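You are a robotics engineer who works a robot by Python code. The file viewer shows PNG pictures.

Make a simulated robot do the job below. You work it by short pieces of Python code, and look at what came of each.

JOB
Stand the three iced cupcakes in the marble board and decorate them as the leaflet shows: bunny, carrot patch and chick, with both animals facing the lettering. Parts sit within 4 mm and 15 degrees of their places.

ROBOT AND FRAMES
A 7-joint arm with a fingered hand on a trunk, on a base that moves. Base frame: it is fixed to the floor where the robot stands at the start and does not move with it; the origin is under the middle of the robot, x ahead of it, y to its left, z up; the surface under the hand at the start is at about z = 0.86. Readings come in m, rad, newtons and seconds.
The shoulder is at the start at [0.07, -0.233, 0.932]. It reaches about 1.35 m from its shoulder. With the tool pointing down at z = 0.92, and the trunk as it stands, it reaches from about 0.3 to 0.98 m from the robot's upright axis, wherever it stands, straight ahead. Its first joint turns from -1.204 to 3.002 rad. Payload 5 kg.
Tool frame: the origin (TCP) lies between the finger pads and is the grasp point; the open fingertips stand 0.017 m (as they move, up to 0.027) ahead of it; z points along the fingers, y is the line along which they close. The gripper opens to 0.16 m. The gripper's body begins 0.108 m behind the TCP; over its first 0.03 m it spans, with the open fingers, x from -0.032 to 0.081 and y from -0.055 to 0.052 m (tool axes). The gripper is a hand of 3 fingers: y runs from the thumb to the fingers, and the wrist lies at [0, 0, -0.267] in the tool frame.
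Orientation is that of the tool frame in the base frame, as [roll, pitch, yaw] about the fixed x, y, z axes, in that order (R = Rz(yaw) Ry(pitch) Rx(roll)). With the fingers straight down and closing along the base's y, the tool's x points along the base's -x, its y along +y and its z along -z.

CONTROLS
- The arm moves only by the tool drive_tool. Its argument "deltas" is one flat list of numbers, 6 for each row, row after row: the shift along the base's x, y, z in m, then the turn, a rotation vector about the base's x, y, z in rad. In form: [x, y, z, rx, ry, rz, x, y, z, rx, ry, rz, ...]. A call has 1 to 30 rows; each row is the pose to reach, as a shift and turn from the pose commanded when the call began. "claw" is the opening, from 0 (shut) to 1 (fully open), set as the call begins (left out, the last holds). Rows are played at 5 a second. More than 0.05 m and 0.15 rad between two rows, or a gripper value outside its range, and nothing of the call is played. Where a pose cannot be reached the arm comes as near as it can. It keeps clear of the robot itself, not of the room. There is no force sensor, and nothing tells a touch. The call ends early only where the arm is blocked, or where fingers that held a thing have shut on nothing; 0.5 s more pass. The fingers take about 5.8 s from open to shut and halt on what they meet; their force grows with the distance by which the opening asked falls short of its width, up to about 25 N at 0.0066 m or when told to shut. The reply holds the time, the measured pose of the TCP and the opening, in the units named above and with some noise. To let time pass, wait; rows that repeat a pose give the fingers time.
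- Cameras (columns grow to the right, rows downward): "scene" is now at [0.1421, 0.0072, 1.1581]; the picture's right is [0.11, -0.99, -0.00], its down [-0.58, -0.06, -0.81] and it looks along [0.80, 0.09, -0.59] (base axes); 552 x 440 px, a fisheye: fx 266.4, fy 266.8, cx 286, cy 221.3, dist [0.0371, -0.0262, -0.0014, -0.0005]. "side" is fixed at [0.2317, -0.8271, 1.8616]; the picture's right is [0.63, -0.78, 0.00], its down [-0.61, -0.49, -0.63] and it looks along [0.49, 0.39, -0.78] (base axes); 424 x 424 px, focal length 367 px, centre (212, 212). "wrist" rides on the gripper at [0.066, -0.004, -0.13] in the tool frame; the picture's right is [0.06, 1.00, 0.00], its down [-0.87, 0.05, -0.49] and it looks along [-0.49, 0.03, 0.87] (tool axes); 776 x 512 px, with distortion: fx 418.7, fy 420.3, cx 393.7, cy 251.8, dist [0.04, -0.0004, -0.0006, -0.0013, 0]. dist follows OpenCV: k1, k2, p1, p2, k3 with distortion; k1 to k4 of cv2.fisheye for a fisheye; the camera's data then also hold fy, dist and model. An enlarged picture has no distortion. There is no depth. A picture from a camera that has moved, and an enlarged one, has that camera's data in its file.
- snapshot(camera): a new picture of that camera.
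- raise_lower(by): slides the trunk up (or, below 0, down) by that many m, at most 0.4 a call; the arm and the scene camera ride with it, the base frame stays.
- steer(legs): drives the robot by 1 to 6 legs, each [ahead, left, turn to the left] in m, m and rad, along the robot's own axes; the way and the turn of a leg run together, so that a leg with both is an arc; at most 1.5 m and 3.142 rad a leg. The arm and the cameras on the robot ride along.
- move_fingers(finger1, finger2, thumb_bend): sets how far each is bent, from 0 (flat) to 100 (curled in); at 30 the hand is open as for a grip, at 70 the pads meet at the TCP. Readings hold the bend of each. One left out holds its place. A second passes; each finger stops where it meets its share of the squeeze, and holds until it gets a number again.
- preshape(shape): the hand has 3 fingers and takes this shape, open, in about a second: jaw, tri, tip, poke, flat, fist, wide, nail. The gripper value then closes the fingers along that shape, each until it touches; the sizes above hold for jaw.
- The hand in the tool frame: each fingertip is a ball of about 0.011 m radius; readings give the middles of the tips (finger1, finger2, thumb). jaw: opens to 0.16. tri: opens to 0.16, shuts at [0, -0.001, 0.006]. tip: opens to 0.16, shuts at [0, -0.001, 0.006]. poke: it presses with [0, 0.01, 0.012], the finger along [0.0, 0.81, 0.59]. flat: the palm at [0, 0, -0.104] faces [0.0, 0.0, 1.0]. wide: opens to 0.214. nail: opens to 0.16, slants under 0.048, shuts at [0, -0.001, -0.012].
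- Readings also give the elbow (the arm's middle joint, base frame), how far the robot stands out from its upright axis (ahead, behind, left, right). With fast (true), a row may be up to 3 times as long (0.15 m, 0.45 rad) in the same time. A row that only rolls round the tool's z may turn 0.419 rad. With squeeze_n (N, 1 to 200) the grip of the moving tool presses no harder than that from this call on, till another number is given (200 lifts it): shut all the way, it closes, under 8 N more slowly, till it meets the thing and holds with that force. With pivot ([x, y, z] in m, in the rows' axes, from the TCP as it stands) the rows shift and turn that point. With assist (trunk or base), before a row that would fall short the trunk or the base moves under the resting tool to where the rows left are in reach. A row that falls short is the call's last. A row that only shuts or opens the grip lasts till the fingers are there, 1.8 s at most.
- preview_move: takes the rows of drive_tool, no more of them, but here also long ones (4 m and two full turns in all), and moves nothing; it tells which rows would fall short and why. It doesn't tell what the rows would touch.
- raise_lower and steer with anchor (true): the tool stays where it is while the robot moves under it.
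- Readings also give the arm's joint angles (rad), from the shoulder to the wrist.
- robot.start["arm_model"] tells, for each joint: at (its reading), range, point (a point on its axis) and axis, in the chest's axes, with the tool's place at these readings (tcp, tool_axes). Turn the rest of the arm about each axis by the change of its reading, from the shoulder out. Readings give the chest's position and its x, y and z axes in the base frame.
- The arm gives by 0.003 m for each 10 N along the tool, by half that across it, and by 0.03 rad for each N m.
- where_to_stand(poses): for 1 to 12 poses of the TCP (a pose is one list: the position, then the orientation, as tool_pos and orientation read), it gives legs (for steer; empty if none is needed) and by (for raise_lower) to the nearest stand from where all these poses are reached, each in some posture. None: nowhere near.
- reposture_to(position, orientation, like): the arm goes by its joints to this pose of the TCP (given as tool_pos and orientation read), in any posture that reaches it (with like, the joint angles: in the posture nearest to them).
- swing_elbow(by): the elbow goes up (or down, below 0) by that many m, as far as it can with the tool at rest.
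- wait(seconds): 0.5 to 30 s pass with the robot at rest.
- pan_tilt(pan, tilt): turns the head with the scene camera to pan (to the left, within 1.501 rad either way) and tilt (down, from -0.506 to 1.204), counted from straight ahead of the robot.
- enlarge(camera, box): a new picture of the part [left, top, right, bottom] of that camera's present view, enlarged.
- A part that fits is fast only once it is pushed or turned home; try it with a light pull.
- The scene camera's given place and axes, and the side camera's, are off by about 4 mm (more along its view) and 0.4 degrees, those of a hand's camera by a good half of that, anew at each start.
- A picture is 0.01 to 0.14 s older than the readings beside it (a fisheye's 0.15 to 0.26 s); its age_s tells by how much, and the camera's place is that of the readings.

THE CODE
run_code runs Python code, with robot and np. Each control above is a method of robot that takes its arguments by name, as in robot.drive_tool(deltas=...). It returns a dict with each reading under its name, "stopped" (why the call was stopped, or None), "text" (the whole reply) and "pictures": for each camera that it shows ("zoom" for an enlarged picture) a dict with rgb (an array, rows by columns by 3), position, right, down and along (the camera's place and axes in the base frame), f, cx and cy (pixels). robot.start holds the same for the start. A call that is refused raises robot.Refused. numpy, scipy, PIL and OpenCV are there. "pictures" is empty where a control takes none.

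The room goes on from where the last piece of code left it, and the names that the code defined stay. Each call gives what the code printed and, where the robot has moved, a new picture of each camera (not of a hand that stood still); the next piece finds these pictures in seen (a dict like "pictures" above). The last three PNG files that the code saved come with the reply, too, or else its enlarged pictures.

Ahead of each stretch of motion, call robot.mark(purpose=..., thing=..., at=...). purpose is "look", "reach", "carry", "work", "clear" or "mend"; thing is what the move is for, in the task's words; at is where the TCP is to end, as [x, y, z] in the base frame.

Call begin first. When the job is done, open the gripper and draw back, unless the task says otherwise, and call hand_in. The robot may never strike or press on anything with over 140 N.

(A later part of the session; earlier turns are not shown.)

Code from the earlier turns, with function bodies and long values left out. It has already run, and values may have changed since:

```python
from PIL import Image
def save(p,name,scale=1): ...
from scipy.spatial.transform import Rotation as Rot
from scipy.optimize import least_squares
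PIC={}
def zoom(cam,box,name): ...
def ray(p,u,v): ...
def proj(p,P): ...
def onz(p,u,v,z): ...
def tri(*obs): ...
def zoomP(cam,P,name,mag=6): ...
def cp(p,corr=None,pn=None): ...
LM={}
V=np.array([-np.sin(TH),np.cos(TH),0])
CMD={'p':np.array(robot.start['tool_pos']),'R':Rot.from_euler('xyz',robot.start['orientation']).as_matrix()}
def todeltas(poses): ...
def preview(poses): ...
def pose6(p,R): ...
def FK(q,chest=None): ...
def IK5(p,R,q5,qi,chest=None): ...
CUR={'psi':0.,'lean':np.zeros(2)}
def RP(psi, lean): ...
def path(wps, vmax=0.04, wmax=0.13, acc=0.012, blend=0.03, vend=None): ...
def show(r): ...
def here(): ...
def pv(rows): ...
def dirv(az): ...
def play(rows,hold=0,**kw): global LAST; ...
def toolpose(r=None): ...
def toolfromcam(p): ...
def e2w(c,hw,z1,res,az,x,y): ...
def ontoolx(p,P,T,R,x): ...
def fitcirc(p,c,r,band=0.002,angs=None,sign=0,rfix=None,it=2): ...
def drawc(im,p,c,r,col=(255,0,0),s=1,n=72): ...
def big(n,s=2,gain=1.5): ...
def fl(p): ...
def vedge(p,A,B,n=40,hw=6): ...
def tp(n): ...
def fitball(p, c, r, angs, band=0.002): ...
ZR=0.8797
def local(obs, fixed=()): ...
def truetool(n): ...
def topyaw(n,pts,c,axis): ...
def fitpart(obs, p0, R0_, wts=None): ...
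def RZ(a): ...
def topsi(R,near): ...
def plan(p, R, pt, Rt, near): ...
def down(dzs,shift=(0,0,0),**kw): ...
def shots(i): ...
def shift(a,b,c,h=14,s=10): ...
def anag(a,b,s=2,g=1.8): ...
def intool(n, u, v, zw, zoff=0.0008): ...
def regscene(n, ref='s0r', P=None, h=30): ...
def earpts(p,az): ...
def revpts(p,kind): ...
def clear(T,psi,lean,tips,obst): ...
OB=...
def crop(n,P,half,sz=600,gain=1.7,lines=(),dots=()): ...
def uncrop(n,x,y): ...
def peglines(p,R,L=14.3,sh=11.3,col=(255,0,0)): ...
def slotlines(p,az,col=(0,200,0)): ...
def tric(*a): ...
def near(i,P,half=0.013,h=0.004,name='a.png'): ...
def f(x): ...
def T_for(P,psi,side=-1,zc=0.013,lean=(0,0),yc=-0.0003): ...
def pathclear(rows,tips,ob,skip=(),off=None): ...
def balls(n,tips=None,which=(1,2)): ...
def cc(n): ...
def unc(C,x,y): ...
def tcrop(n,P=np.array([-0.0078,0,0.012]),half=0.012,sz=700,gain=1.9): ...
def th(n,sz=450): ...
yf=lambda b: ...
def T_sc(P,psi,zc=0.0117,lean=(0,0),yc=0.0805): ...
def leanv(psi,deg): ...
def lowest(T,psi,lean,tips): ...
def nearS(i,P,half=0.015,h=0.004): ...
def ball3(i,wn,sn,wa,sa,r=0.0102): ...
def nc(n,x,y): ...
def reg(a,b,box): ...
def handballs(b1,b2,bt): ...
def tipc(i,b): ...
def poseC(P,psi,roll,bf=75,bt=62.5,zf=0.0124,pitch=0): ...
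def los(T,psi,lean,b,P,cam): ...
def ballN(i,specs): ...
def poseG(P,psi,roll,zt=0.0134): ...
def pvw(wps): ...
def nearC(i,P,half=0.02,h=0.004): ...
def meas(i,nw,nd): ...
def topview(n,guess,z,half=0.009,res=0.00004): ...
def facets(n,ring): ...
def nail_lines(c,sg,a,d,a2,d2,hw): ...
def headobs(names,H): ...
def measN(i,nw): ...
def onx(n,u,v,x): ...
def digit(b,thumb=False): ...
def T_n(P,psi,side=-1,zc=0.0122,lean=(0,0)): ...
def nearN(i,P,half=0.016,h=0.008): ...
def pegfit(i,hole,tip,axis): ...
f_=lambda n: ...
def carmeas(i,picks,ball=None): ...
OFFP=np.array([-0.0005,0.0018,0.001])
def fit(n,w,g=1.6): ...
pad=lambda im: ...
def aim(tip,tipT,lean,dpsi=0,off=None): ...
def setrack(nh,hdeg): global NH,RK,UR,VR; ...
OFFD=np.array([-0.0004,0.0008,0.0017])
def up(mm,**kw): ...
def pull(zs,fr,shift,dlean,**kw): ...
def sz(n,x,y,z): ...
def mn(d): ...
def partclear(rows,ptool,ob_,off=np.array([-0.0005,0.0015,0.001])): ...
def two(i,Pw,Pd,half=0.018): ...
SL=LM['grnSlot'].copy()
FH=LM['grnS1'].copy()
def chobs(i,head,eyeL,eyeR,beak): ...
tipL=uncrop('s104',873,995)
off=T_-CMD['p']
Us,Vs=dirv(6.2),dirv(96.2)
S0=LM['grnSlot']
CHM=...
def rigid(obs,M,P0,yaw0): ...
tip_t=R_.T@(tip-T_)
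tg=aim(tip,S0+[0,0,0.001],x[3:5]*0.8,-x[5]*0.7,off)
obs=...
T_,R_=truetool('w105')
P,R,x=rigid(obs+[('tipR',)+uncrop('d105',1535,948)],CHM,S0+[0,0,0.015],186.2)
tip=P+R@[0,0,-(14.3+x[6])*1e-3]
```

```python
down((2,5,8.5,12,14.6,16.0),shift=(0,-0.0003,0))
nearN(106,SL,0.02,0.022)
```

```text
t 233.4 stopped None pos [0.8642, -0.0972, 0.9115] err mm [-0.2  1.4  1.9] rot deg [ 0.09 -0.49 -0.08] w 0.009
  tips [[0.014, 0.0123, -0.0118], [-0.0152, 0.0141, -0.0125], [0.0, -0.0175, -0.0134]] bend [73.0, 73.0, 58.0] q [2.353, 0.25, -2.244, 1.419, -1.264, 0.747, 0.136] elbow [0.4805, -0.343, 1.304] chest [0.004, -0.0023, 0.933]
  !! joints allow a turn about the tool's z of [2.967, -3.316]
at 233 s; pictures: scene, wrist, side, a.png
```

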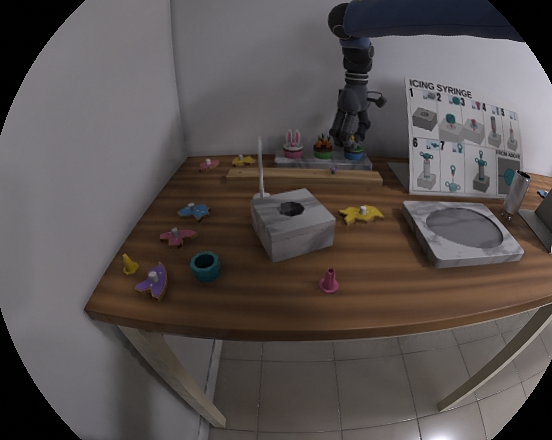

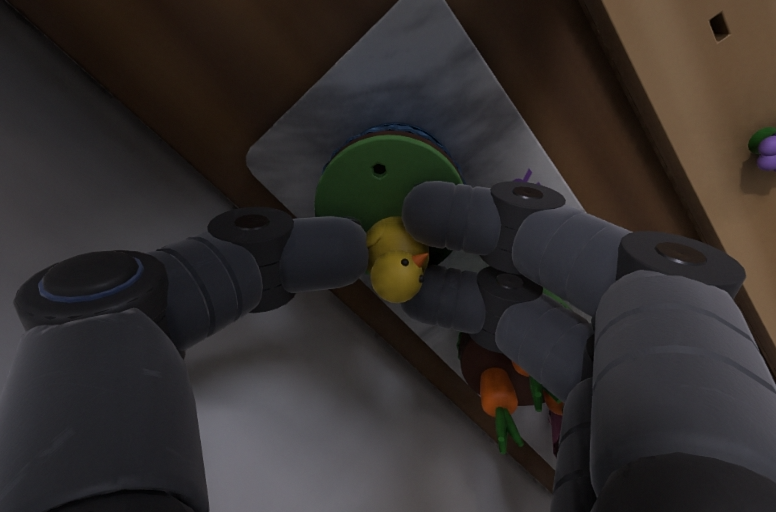

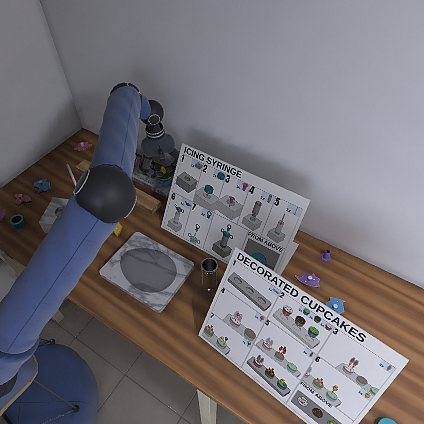

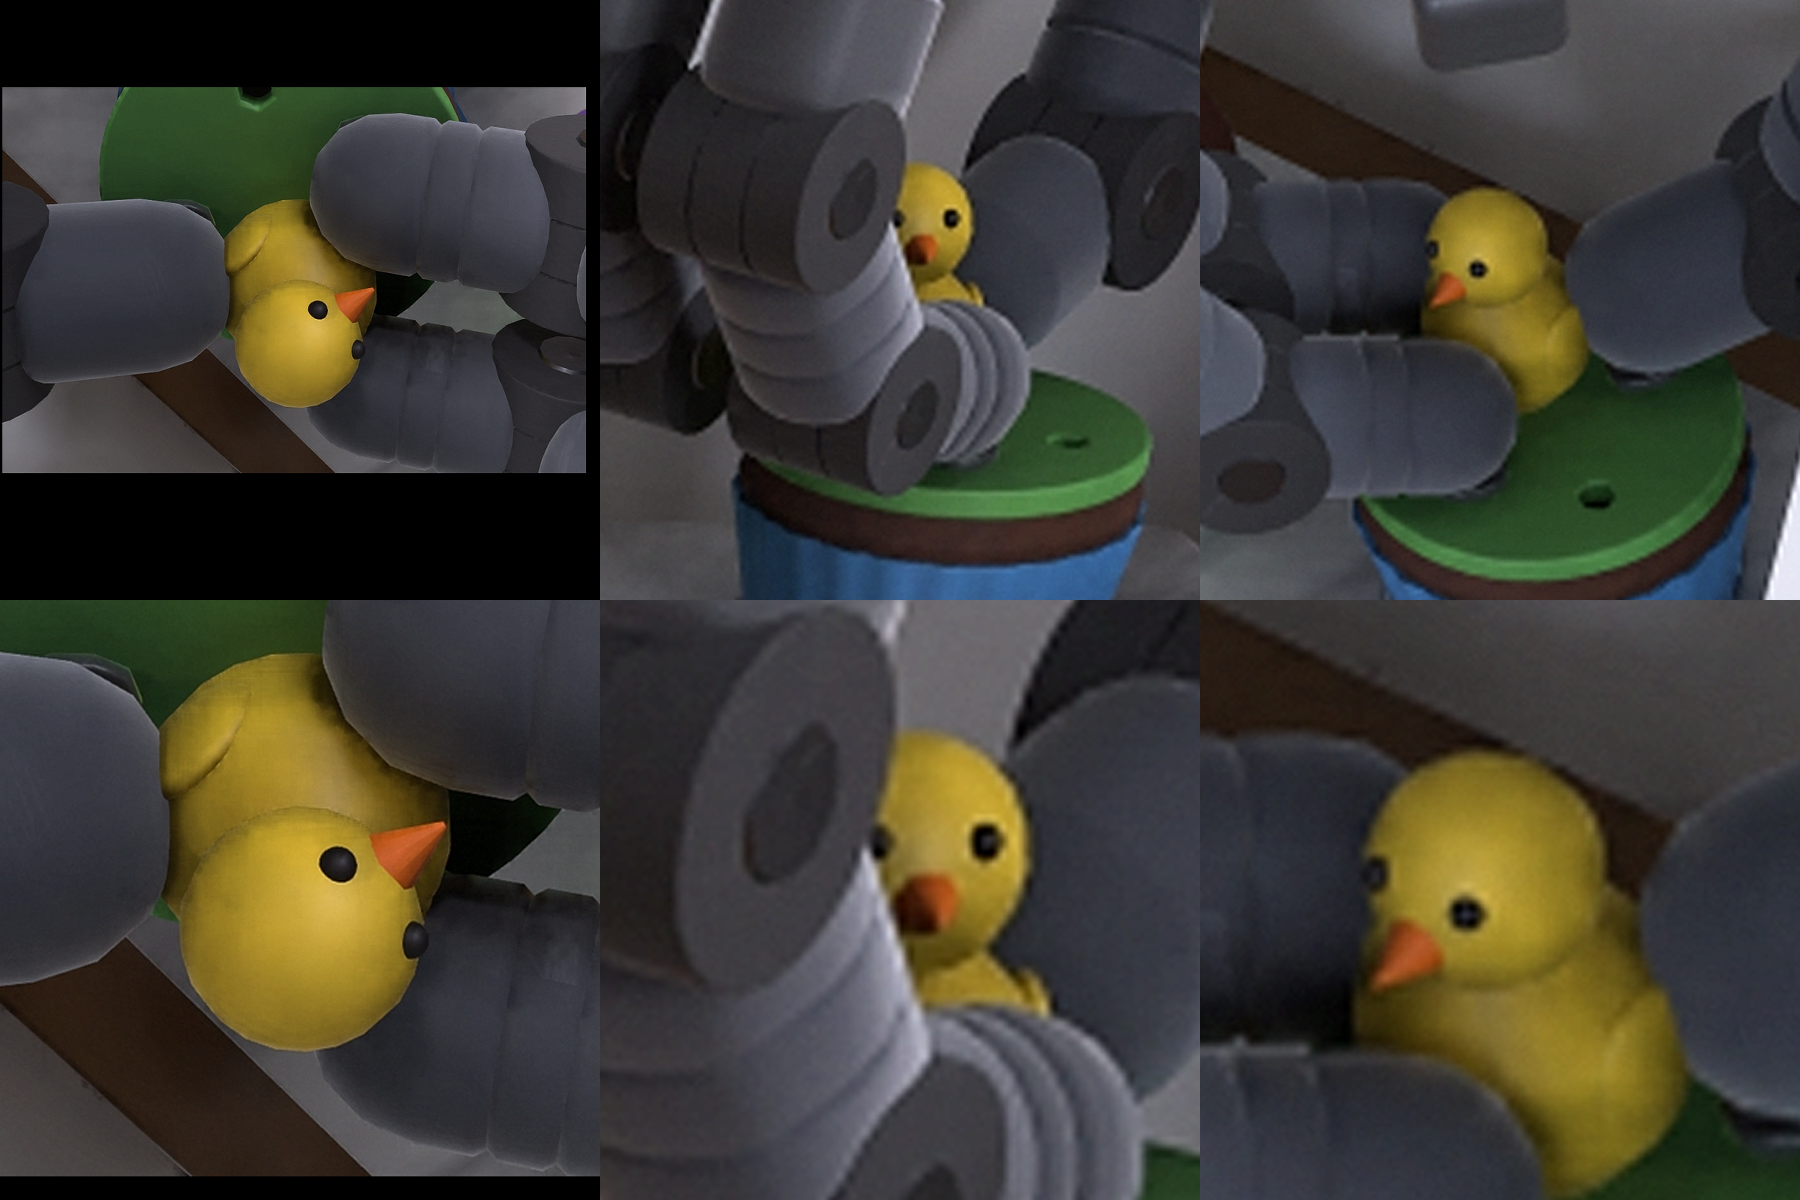

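```python
obs=chobs(106,{'w':(302,929),'d':(1485,870)},{'w':(338,864),'s':(986,842),'d':(1466,914)},{'w':(415,940),'d':(1375,874),'s':(879,842)},{'w':(444,823),'d':(1373,990)})
for c_,xy in(('s',(1068,439)),('d',(1597,494))):
    PIC['t']=PIC[c_+'106']; crop('t',SL+[0,0,0.015],0.04); obs.append(('fh',c_+'106')+uncrop('t',*xy)[1:])
X=local(obs); P,R,x=rigid(obs,CHM,S0,186.2); print('base-slot',np.round((P-S0)*1e3,2),'lean',x[3:5],'yaw',x[5],'flower hole',X['fh'],FH)
OB['chickC']=np.vstack([revpts(SL,'chick'),SL+dirv(186)*np.linspace(0.008,0.0135,6)[:,None]+[0,0,0.0252]])
obc={k:OB[k] for k in('carL','carR','carB','chickC')}
GF={-1:(0.008,0.015,0.016),1:(0.015,0.008,0.016)}; OF=(0.0215,0.0215,0.0225)
for side in(1,-1):
    for psi_ in range(-95,255,5):
        T=T_n(FH,psi_,side,zc=0.0125); a=mn(clear(T,psi_,(0,0),GF[side],obc))
        if a[0]>-1: print(side,psi_,a,'up 17:',mn(clear(T+[0,0,0.017],psi_,(0,0),GF[side],obc)),'open',mn(clear(T,psi_,(0,0),OF,obc)),[los(T+[0,0,0.017],psi_,(0,0),GF[side],FH+[0,0,0.002],c_)[0] for c_ in('wrist','scene','side')])
FLp=np.array([0.7406,-0.0430,ZR])
zoomP('side',FLp+[0,0,0.01],'d106f',16); zoomP('scene',FLp+[0,0,0.01],'s106f',14)
save(np.hstack([crop(n,FLp+[0,0,0.01],0.016,600,dots=[(FLp+[0,0,0.0145],(255,0,0))]) for n in('w89r','s106f','d106f')]),'a.png')
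save(PIC['leafTop'],'b.png',2)
```

```text
res mm [0.01 0.06 0.02 0.04 0.06 0.04 0.03 0.15 0.03 0.15 0.1  0.1 ]
res [('head', 'w', 0.03), ('head', 'd', 0.1), ('eyeL', 'w', 0.04), ('eyeL', 's', 0.15), ('eyeL', 'd', 0.09), ('eyeR', 'w', 0.05), ('eyeR', 'd', 0.05), ('eyeR', 's', 0.28), ('beak', 'w', 0.05), ('beak', 'd', 0.32)]
base-slot [ 0.57  0.83 -1.05] lean [-0.103  -0.2169] yaw 0.8515928657240759 flower hole [ 0.8537 -0.1183  0.9096] [ 0.853  -0.1185  0.9099]
1 195 (-0.6, 'chickC', 'thdistal') up 17: (-0.6, 'chickC', 'thdistal') open (-0.7, 'chickC', 'thdistal') [5.5, 13.9, -7.6]
1 200 (1.0, 'chickC', 'thdistal') up 17: (0.9, 'chickC', 'thdistal') open (1.1, 'chickC', 'thdistal') [5.5, 13.0, -7.4]
1 205 (2.4, 'chickC', 'thdistal') up 17: (2.5, 'chickC', 'thdistal') open (2.9, 'chickC', 'thdistal') [5.5, 12.2, -7.4]
1 210 (3.8, 'chickC', 'thdistal') up 17: (4.1, 'chickC', 'thdistal') open (4.7, 'chickC', 'thdistal') [5.5, 11.5, -7.6]
1 215 (5.1, 'chickC', 'thdistal') up 17: (5.8, 'chickC', 'thdistal') open (6.4, 'chickC', 'thdistal') [5.5, 10.9, -6.8]
1 220 (6.4, 'chickC', 'thdistal') up 17: (7.4, 'chickC', 'thdistal') open (8.0, 'chickC', 'thdistal') [5.5, 10.3, -5.2]
1 225 (7.3, 'chickC', 'f1distal') up 17: (8.9, 'chickC', 'thdistal') open (9.6, 'chickC', 'thdistal') [5.5, 9.9, -3.3]
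1 230 (6.1, 'chickC', 'f1distal') up 17: (9.4, 'chickC', 'f1nail') open (11.2, 'chickC', 'thdistal') [5.5, 9.7, -1.3]
1 235 (4.8, 'chickC', 'f1distal') up 17: (8.0, 'chickC', 'f1nail') open (10.1, 'chickC', 'f1distal') [5.5, 9.4, 0.6]
1 240 (3.4, 'chickC', 'f1distal') up 17: (6.6, 'chickC', 'f1nail') open (8.5, 'chickC', 'f1distal') [5.5, 8.3, 2.6]
1 245 (2.1, 'chickC', 'f1distal') up 17: (5.2, 'chickC', 'f1nail') open (6.9, 'chickC', 'f1distal') [5.5, 7.1, 4.5]
1 250 (0.7, 'chickC', 'f1distal') up 17: (3.9, 'chickC', 'f1nail') open (5.2, 'chickC', 'f1distal') [5.5, 6.7, 5.2]
-1 65 (-0.2, 'chickC', 'f2distal') up 17: (1.1, 'chickC', 'f2distal') open (4.2, 'chickC', 'f2distal') [1.2, 14.6, -7.3]
-1 70 (1.2, 'chickC', 'f2distal') up 17: (1.3, 'leaflet', 'cam') open (1.3, 'leaflet', 'cam') [1.2, 13.8, -7.4]
-1 115 (0.8, 'leaflet', 'cam') up 17: (0.8, 'leaflet', 'cam') open (0.8, 'leaflet', 'cam') [1.2, 10.6, -10.5]
-1 120 (0.4, 'chickC', 'thdistal') up 17: (3.8, 'leaflet', 'cam') open (0.5, 'chickC', 'thdistal') [1.2, 10.9, -10.5]
at 233 s; pictures: a.png, b.png
```

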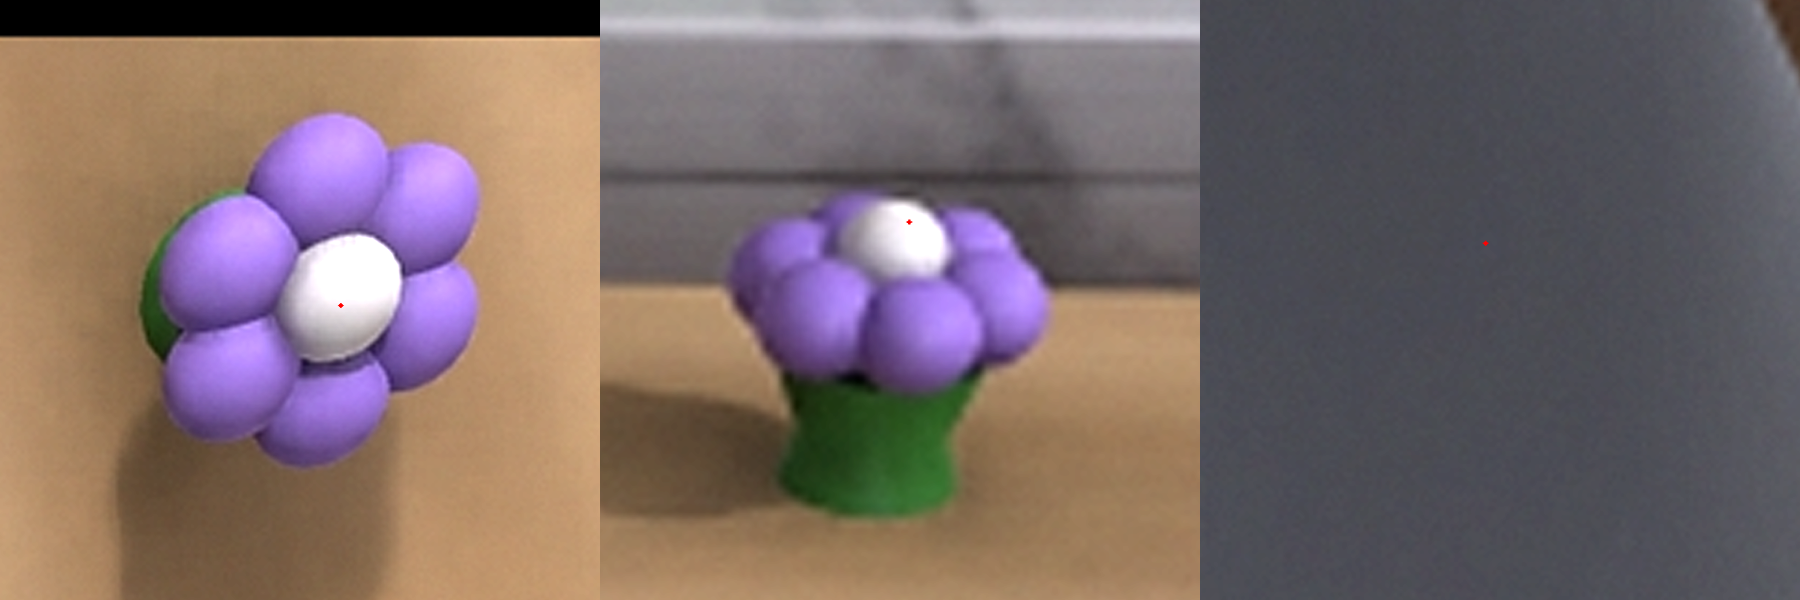

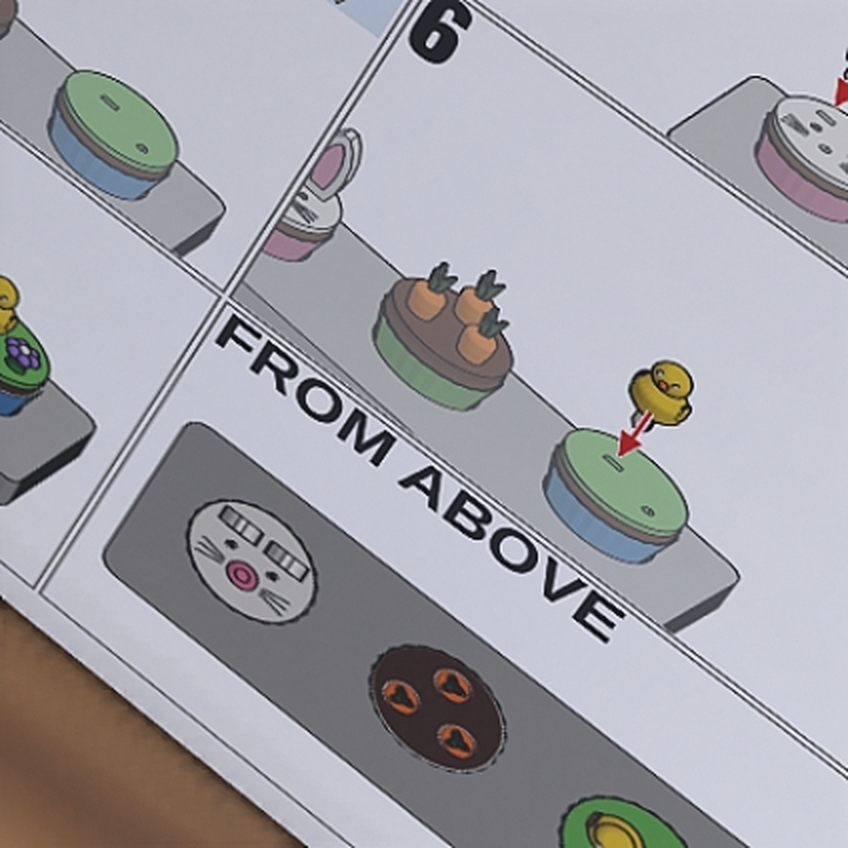

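```python
T_,R_=truetool('w106'); Cc=T_+R_@np.array([0.075,-0.004,-0.14])
zoomP('scene',Cc,'s106c',7); zoomP('side',Cc,'d106c',8)
save(np.hstack([crop(n,Cc,0.05,800,gain=2.2,dots=[(Cc,(255,0,0))]) for n in('s106c','d106c')]),'a.png')
zoom('scene',[350,60,490,200],'s106l'); zoom('side',[130,125,250,245],'d106l')
a=Image.fromarray(PIC['s106l']['rgb']).resize((848,848)); b=Image.fromarray(PIC['d106l']['rgb']).resize((848,848)); print(PIC['s106l']['rgb'].shape,PIC['d106l']['rgb'].shape)
save(np.hstack([np.array(a),np.array(b)]),'b.png')
```

```text
(552, 552, 3) (424, 424, 3)
at 233 s; pictures: a.png, b.png
```

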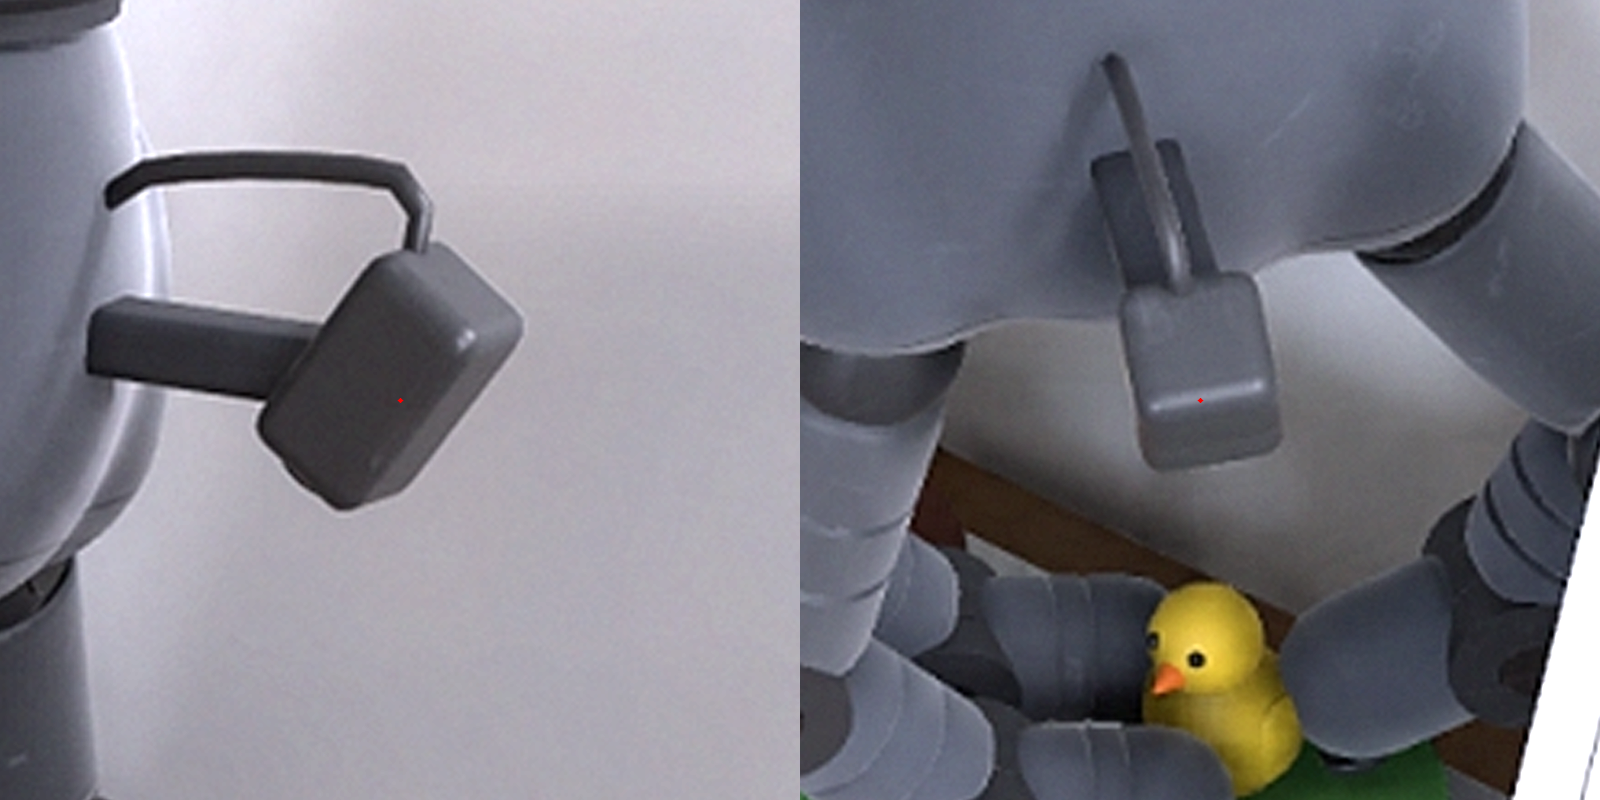

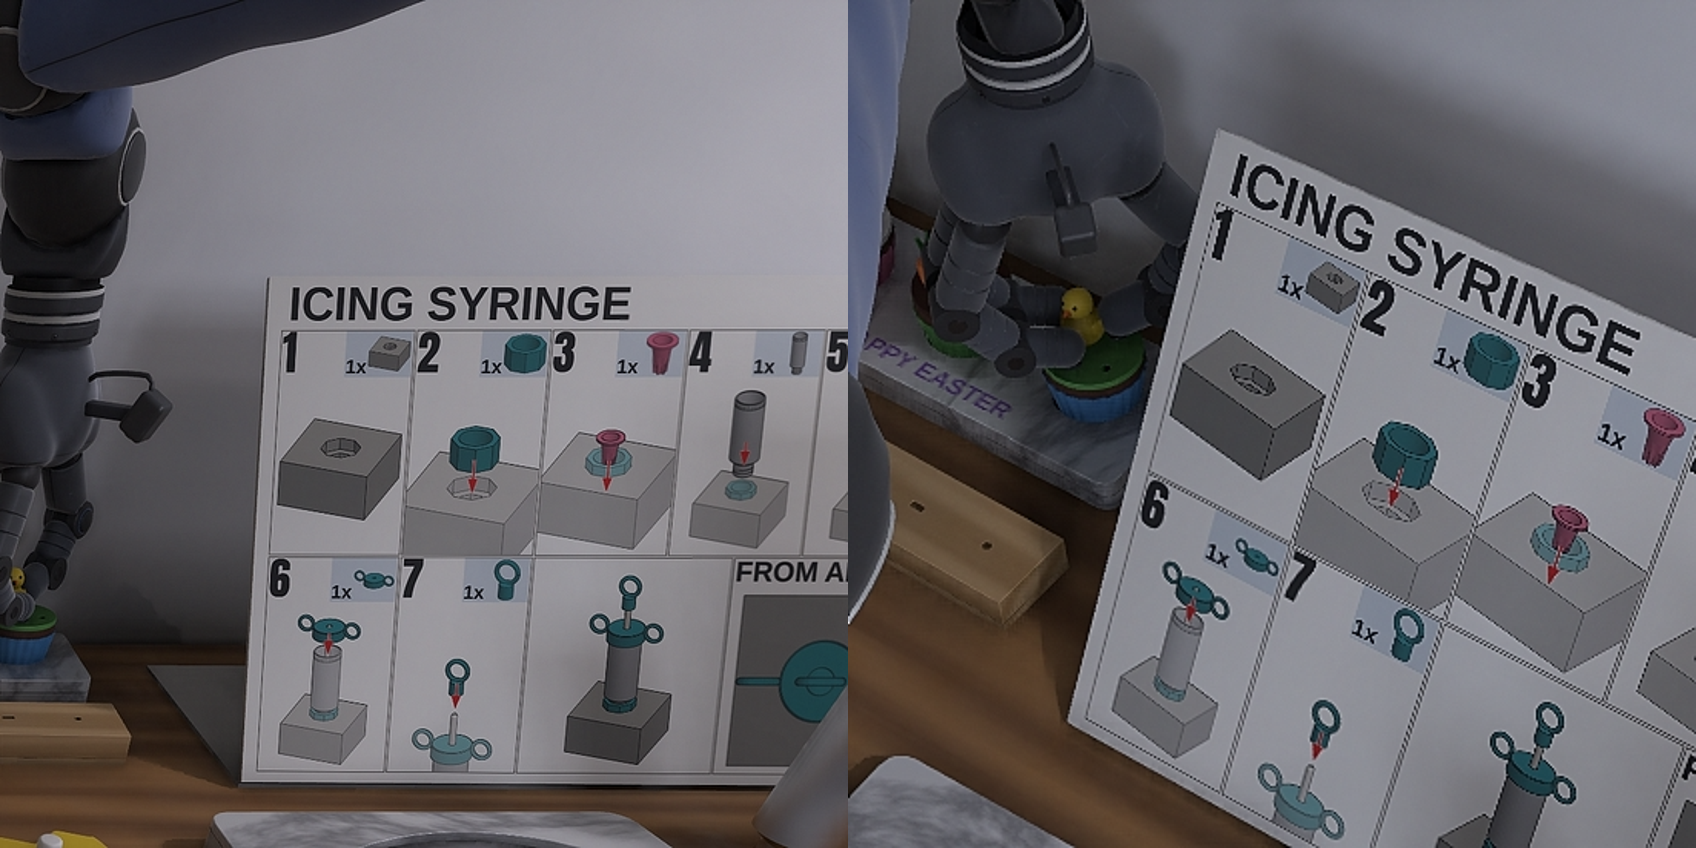

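```python
k1,k2=552/848,424/848
LT,r1=tri((cp('s106l'),267*k1,277*k1),(cp('d106l'),(1216-848)*k2,128*k2)); LB,r2=tri((cp('s106l'),241*k1,782*k1),(cp('d106l'),(1067-848)*k2,722*k2)); print(LT,r1,LB,r2,'foot',onz(cp('s106l'),147*k1,665*k1,0.862))
for a,b in(((466,345),(1147,410)),((524,322),(1275,388))):
    Q,r=tric(('s106c',)+a,('d106c',)+b); print('camera corner',R_.T@(Q-T_),r)
OB['sheet']=np.vstack([LB+(LT-LB)*np.linspace(0,1,150)[:,None]-V*s for s in(0,0.005,0.01,0.02)])
obc['sheet']=OB['sheet']
def cl(*a):
    d=clear(*a); d.pop('leaflet',None); return d
FH=np.array([0.8534,-0.1184,0.9099]); OB['chickC']+=[0.0005,0.0004,0]
for psi_ in range(80,116,5):
    T=T_n(FH,psi_,-1,zc=0.0125)
    print(psi_,cl(T,psi_,(0,0),GF[-1],obc),'\n    up 19:',cl(T+[0,0,0.019],psi_,(0,0),GF[-1],obc),'\n    open',cl(T,psi_,(0,0),OF,obc))
```

```text
[ 0.8494 -0.2155  1.1224] [0.2, 0.2] [ 0.6994 -0.2305  0.8629] [0.1, 0.1] foot [ 0.8881 -0.2119  0.862 ]
camera corner [ 0.0847  0.0026 -0.1489] [0.3, 0.3]
camera corner [ 0.0845 -0.0134 -0.1485] [0.0, 0.0]
80 {'wall': (15.2, 'thPIP'), 'chickC': (4.1, 'f2distal'), 'sheet': (15.8, 'cam')} 
    up 19: {'wall': (15.2, 'thPIP'), 'chickC': (6.0, 'f2distal'), 'sheet': (7.5, 'cam')} 
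    open {'wall': (12.4, 'thPIP'), 'chickC': (9.3, 'f2distal'), 'sheet': (15.8, 'cam')}
85 {'wall': (14.4, 'thPIP'), 'chickC': (5.5, 'f2distal'), 'sheet': (20.9, 'cam')} 
    up 19: {'wall': (14.4, 'thPIP'), 'chickC': (7.3, 'f2distal'), 'sheet': (12.1, 'cam')} 
    open {'wall': (11.5, 'thPIP'), 'chickC': (10.8, 'f2distal'), 'sheet': (20.9, 'cam')}
90 {'wall': (14.1, 'thPIP'), 'chickC': (6.8, 'f2distal')} 
    up 19: {'wall': (14.1, 'thPIP'), 'chickC': (8.7, 'f2distal'), 'sheet': (17.5, 'cam')} 
    open {'wall': (11.2, 'thPIP'), 'chickC': (10.9, 'thdistal')}
95 {'wall': (13.7, 'thprox'), 'chickC': (7.6, 'thdistal')} 
    up 19: {'wall': (13.7, 'thprox'), 'chickC': (10.0, 'f2distal'), 'sheet': (23.3, 'cam')} 
    open {'wall': (10.8, 'thprox'), 'chickC': (9.3, 'thdistal')}
100 {'wall': (13.2, 'thPIP'), 'chickC': (6.3, 'thdistal')} 
    up 19: {'wall': (13.2, 'thPIP'), 'chickC': (10.6, 'thdistal')} 
    open {'wall': (10.3, 'thPIP'), 'chickC': (7.6, 'thdistal')}
105 {'wall': (11.9, 'thPIP'), 'chickC': (4.9, 'thdistal')} 
    up 19: {'wall': (11.9, 'thPIP'), 'chickC': (9.3, 'thdistal')} 
    open {'wall': (9.1, 'thPIP'), 'chickC': (6.0, 'thdistal')}
110 {'wall': (11.3, 'thPIP'), 'chickC': (3.5, 'thdistal')} 
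    up 19: {'wall': (11.3, 'thPIP'), 'chickC': (7.9, 'thdistal')} 
    open {'wall': (8.4, 'thPIP'), 'chickC': (4.3, 'thdistal')}
115 {'wall': (11.2, 'thPIP'), 'chickC': (2.1, 'thdistal')} 
    up 19: {'wall': (11.2, 'thPIP'), 'chickC': (6.5, 'thdistal')} 
    open {'wall': (8.4, 'thPIP'), 'chickC': (2.5, 'thdistal')}
at 233 s; pictures: none, as the robot has not moved
```

```python
p=PIC['leafTop']; o,d=ray(p,330,440); full=robot.snapshot(camera='side')['pictures']['side']; u,v=proj(full,o+d); print(u,v)
zoom('side',[u-22,min(v+22,424)-44,u+22,min(v+22,424)],'lt2'); o,d=ray(p,5,170); u,v=proj(full,o+d); zoom('side',[u-22,v-22,u+22,v+22],'lt3')
save(np.hstack([PIC['lt2']['rgb'],PIC['lt3']['rgb']]),'a.png',2)
crop('w89r',FLp+[0,0,0.01],0.016,600)
Pt=np.array([sz('w89r',x,y,ZR+0.0115) for x,y in((318,182),(415,208),(413,326),(322,406),(231,378),(230,262))]); c=Pt.mean(0); print(c,np.degrees(np.arctan2(*(Pt-c)[:,1::-1].T))%60,np.linalg.norm(Pt-c,axis=1))
```

```text
335.15857972885726 426.55163331181416
[ 0.7401 -0.0431  0.8912] [15.313  15.4141 13.0178 13.9814 15.3077 12.3112] [0.0055 0.0056 0.0055 0.0056 0.0055 0.0054]
at 233 s; pictures: a.png
```

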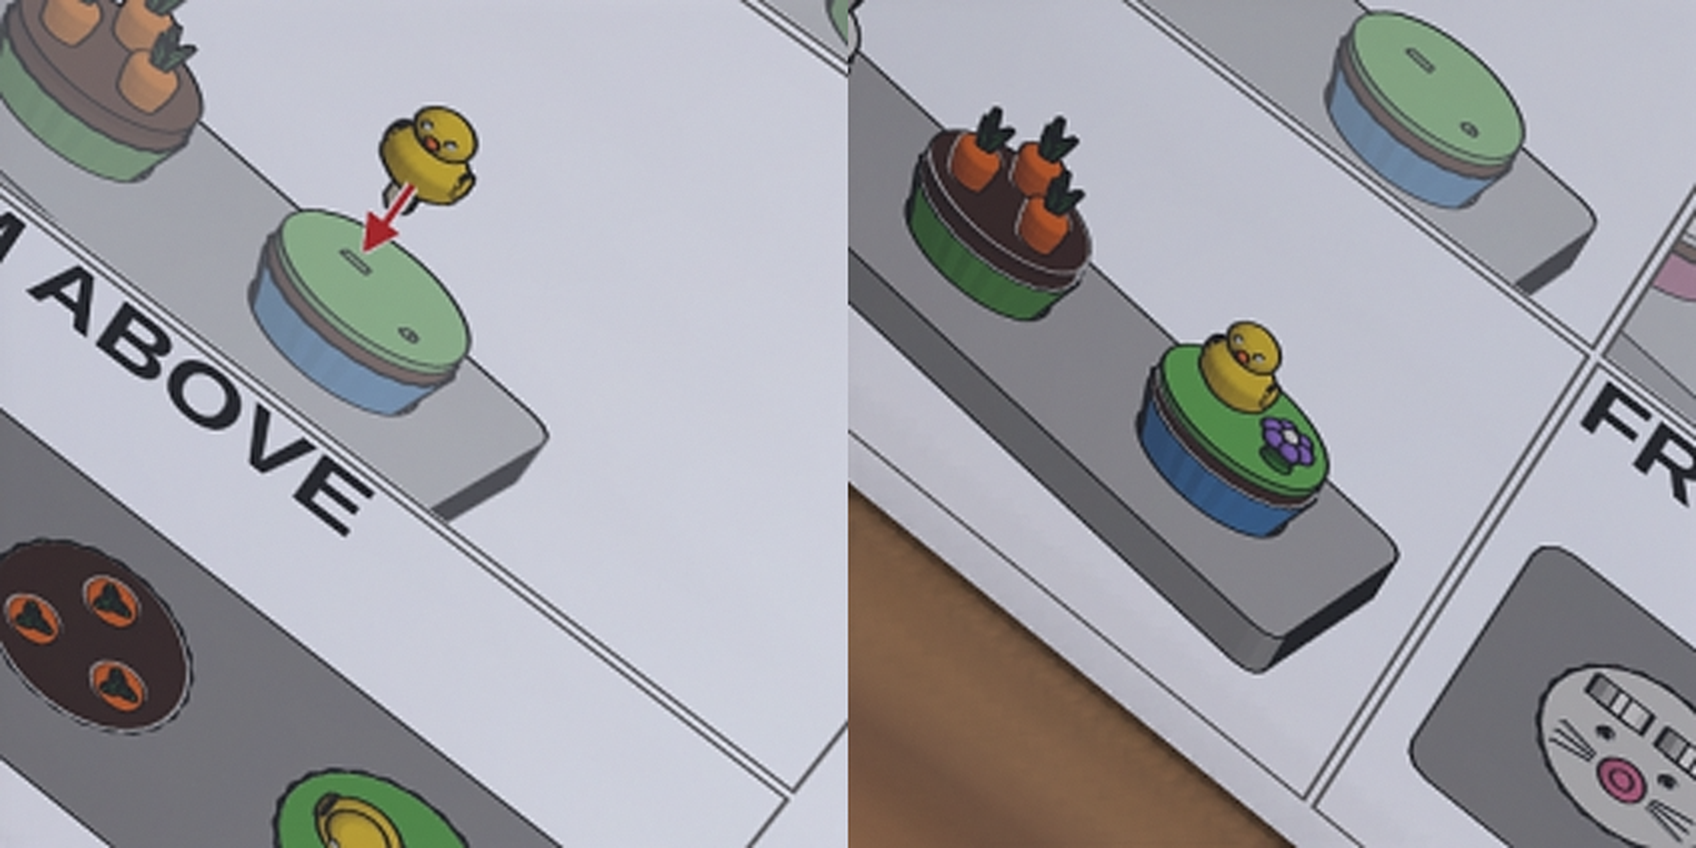

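```python
FLp=np.array([0.7402,-0.0426,ZR]); OB['flower']=revpts(FLp,'flower')
psi=100; Tg=FLp-RP(psi,(0,0))@np.array([-0.0078,0,0.0012]); pre=Tg+[0,0,0.005]-OFFD
O4=(0.0245,0.0245,0.0255); p0=CMD['p'].copy()
rows=path([(p0+[0,0,0.046]+dirv(142)*0.001+dirv(232)*0.004,52,(0,0)),(np.array([0.79,-0.085,0.955]),62,(0,0)),(pre+[0,0,0.032],psi,(0,0)),(pre,psi,(0,0))],vmax=0.028,wmax=0.14,acc=0.005,blend=(0.018,0.04,0.022))
pc=pathclear(rows,O4,OB,off=OFFP); print(pc); ok=pv(rows)
if ok and min(v[0] for k,v in pc.items() if k!='green')>3:
    robot.mark(purpose='clear',thing='chick',at=fl(p0+[0,0,0.046]))
    down((0,),claw=0.17)
```

```text
{'wall': (11.6, 'thPIP', 0), 'brown': (10.5, 'f2DIP', 0), 'green': (0.7, 'f1nail', 0), 'carR': (6.3, 'f2DIP', 0), 'chickC': (4.8, 'f2distal', 0), 'flower': (7.4, 'thdistal', 14), 'rack': (3.8, 'f1nail', 14), 'board': (12.1, 'thmid', 14)}
15 rows: every row is in reach
t 234.9 stopped None pos [0.8642, -0.0971, 0.9118] err mm [-0.2  1.5  2.2] rot deg [ 0.1  -0.28  0.04] w 0.0297
  tips [[0.0158, 0.0265, -0.0121], [-0.0149, 0.0238, -0.0118], [0.0, -0.0258, -0.0125]] bend [67.0, 68.0, 54.0] q [2.353, 0.25, -2.244, 1.417, -1.264, 0.749, 0.134] elbow [0.4805, -0.343, 1.304] chest [0.004, -0.0023, 0.933]
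  !! joints allow a turn about the tool's z of [2.967, -3.316]
at 235 s; pictures: scene, wrist, side
```

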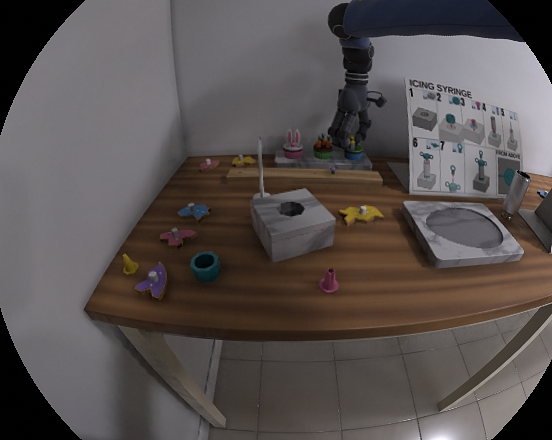

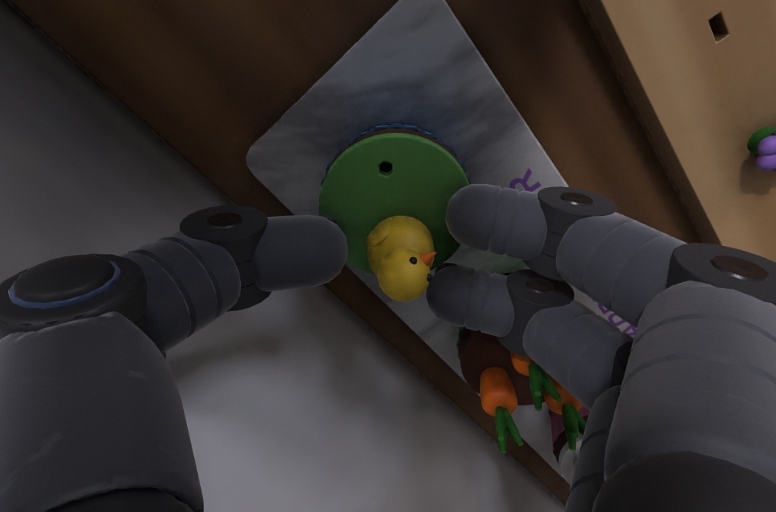

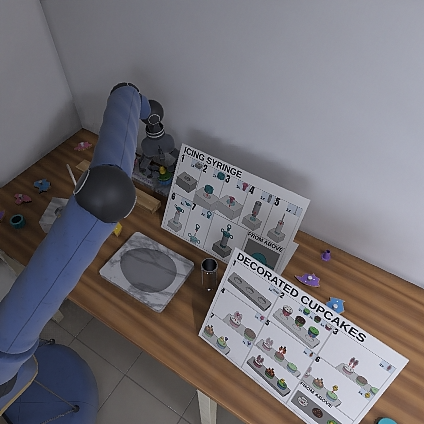

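```python
OB['chickC']+=dirv(150)*0.0018
rows=path([(p0+[0,0,0.008]+dirv(142)*0.0018,52,(-2,0.9)),(p0+[0,0,0.046]+dirv(142)*0.0025+dirv(232)*0.003,52,(0,0)),(np.array([0.79,-0.085,0.955]),62,(0,0)),(pre+[0,0,0.032],psi,(0,0)),(pre,psi,(0,0))],vmax=0.028,wmax=0.14,acc=0.005,blend=(0.004,0.018,0.04,0.022))
pc=pathclear(rows,O4,OB,off=OFFP); print(pc)
if pv(rows) and min(v[0] for k,v in pc.items() if k!='green')>3:
    robot.mark(purpose='reach',thing='flower',at=fl(Tg))
    play(rows)
    nearN(107,FLp,0.016,0.012)
    Cg=np.array([0.859,-0.1035,0.91])
    zoomP('side',Cg,'d107g',12); zoomP('scene',Cg,'s107g',12)
    save(np.hstack([crop(n,Cg,0.045,800,gain=2.2,dots=[(FH,(255,0,0))]) for n in ('s107g','d107g')]),'b.png')
```

```text
{'wall': (11.7, 'thPIP', 0), 'brown': (10.5, 'f2DIP', 0), 'green': (0.6, 'f1nail', 0), 'carR': (6.3, 'f2DIP', 0), 'chickC': (3.7, 'f2distal', 0), 'flower': (7.4, 'thdistal', 14), 'rack': (3.8, 'f1nail', 14), 'board': (12.1, 'thmid', 14)}
15 rows: every row is in reach
t 238.3 stopped None pos [0.7418, -0.0487, 0.8866] err mm [-0.2  2.4  2.4] rot deg [ 0.09  0.17 -0.33] w 0.028
  tips [[0.0154, 0.0239, -0.0112], [-0.0149, 0.0238, -0.0118], [0.0, -0.0258, -0.0125]] bend [68.0, 68.0, 54.0] q [2.447, 0.298, -2.21, 1.742, -1.11, 0.757, -0.391] elbow [0.4366, -0.3676, 1.337] chest [0.0043, -0.0031, 0.9311]
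  !! joints allow a turn about the tool's z of [3.491, -2.793]
at 238 s; pictures: scene, wrist, side, a.png, b.png
```

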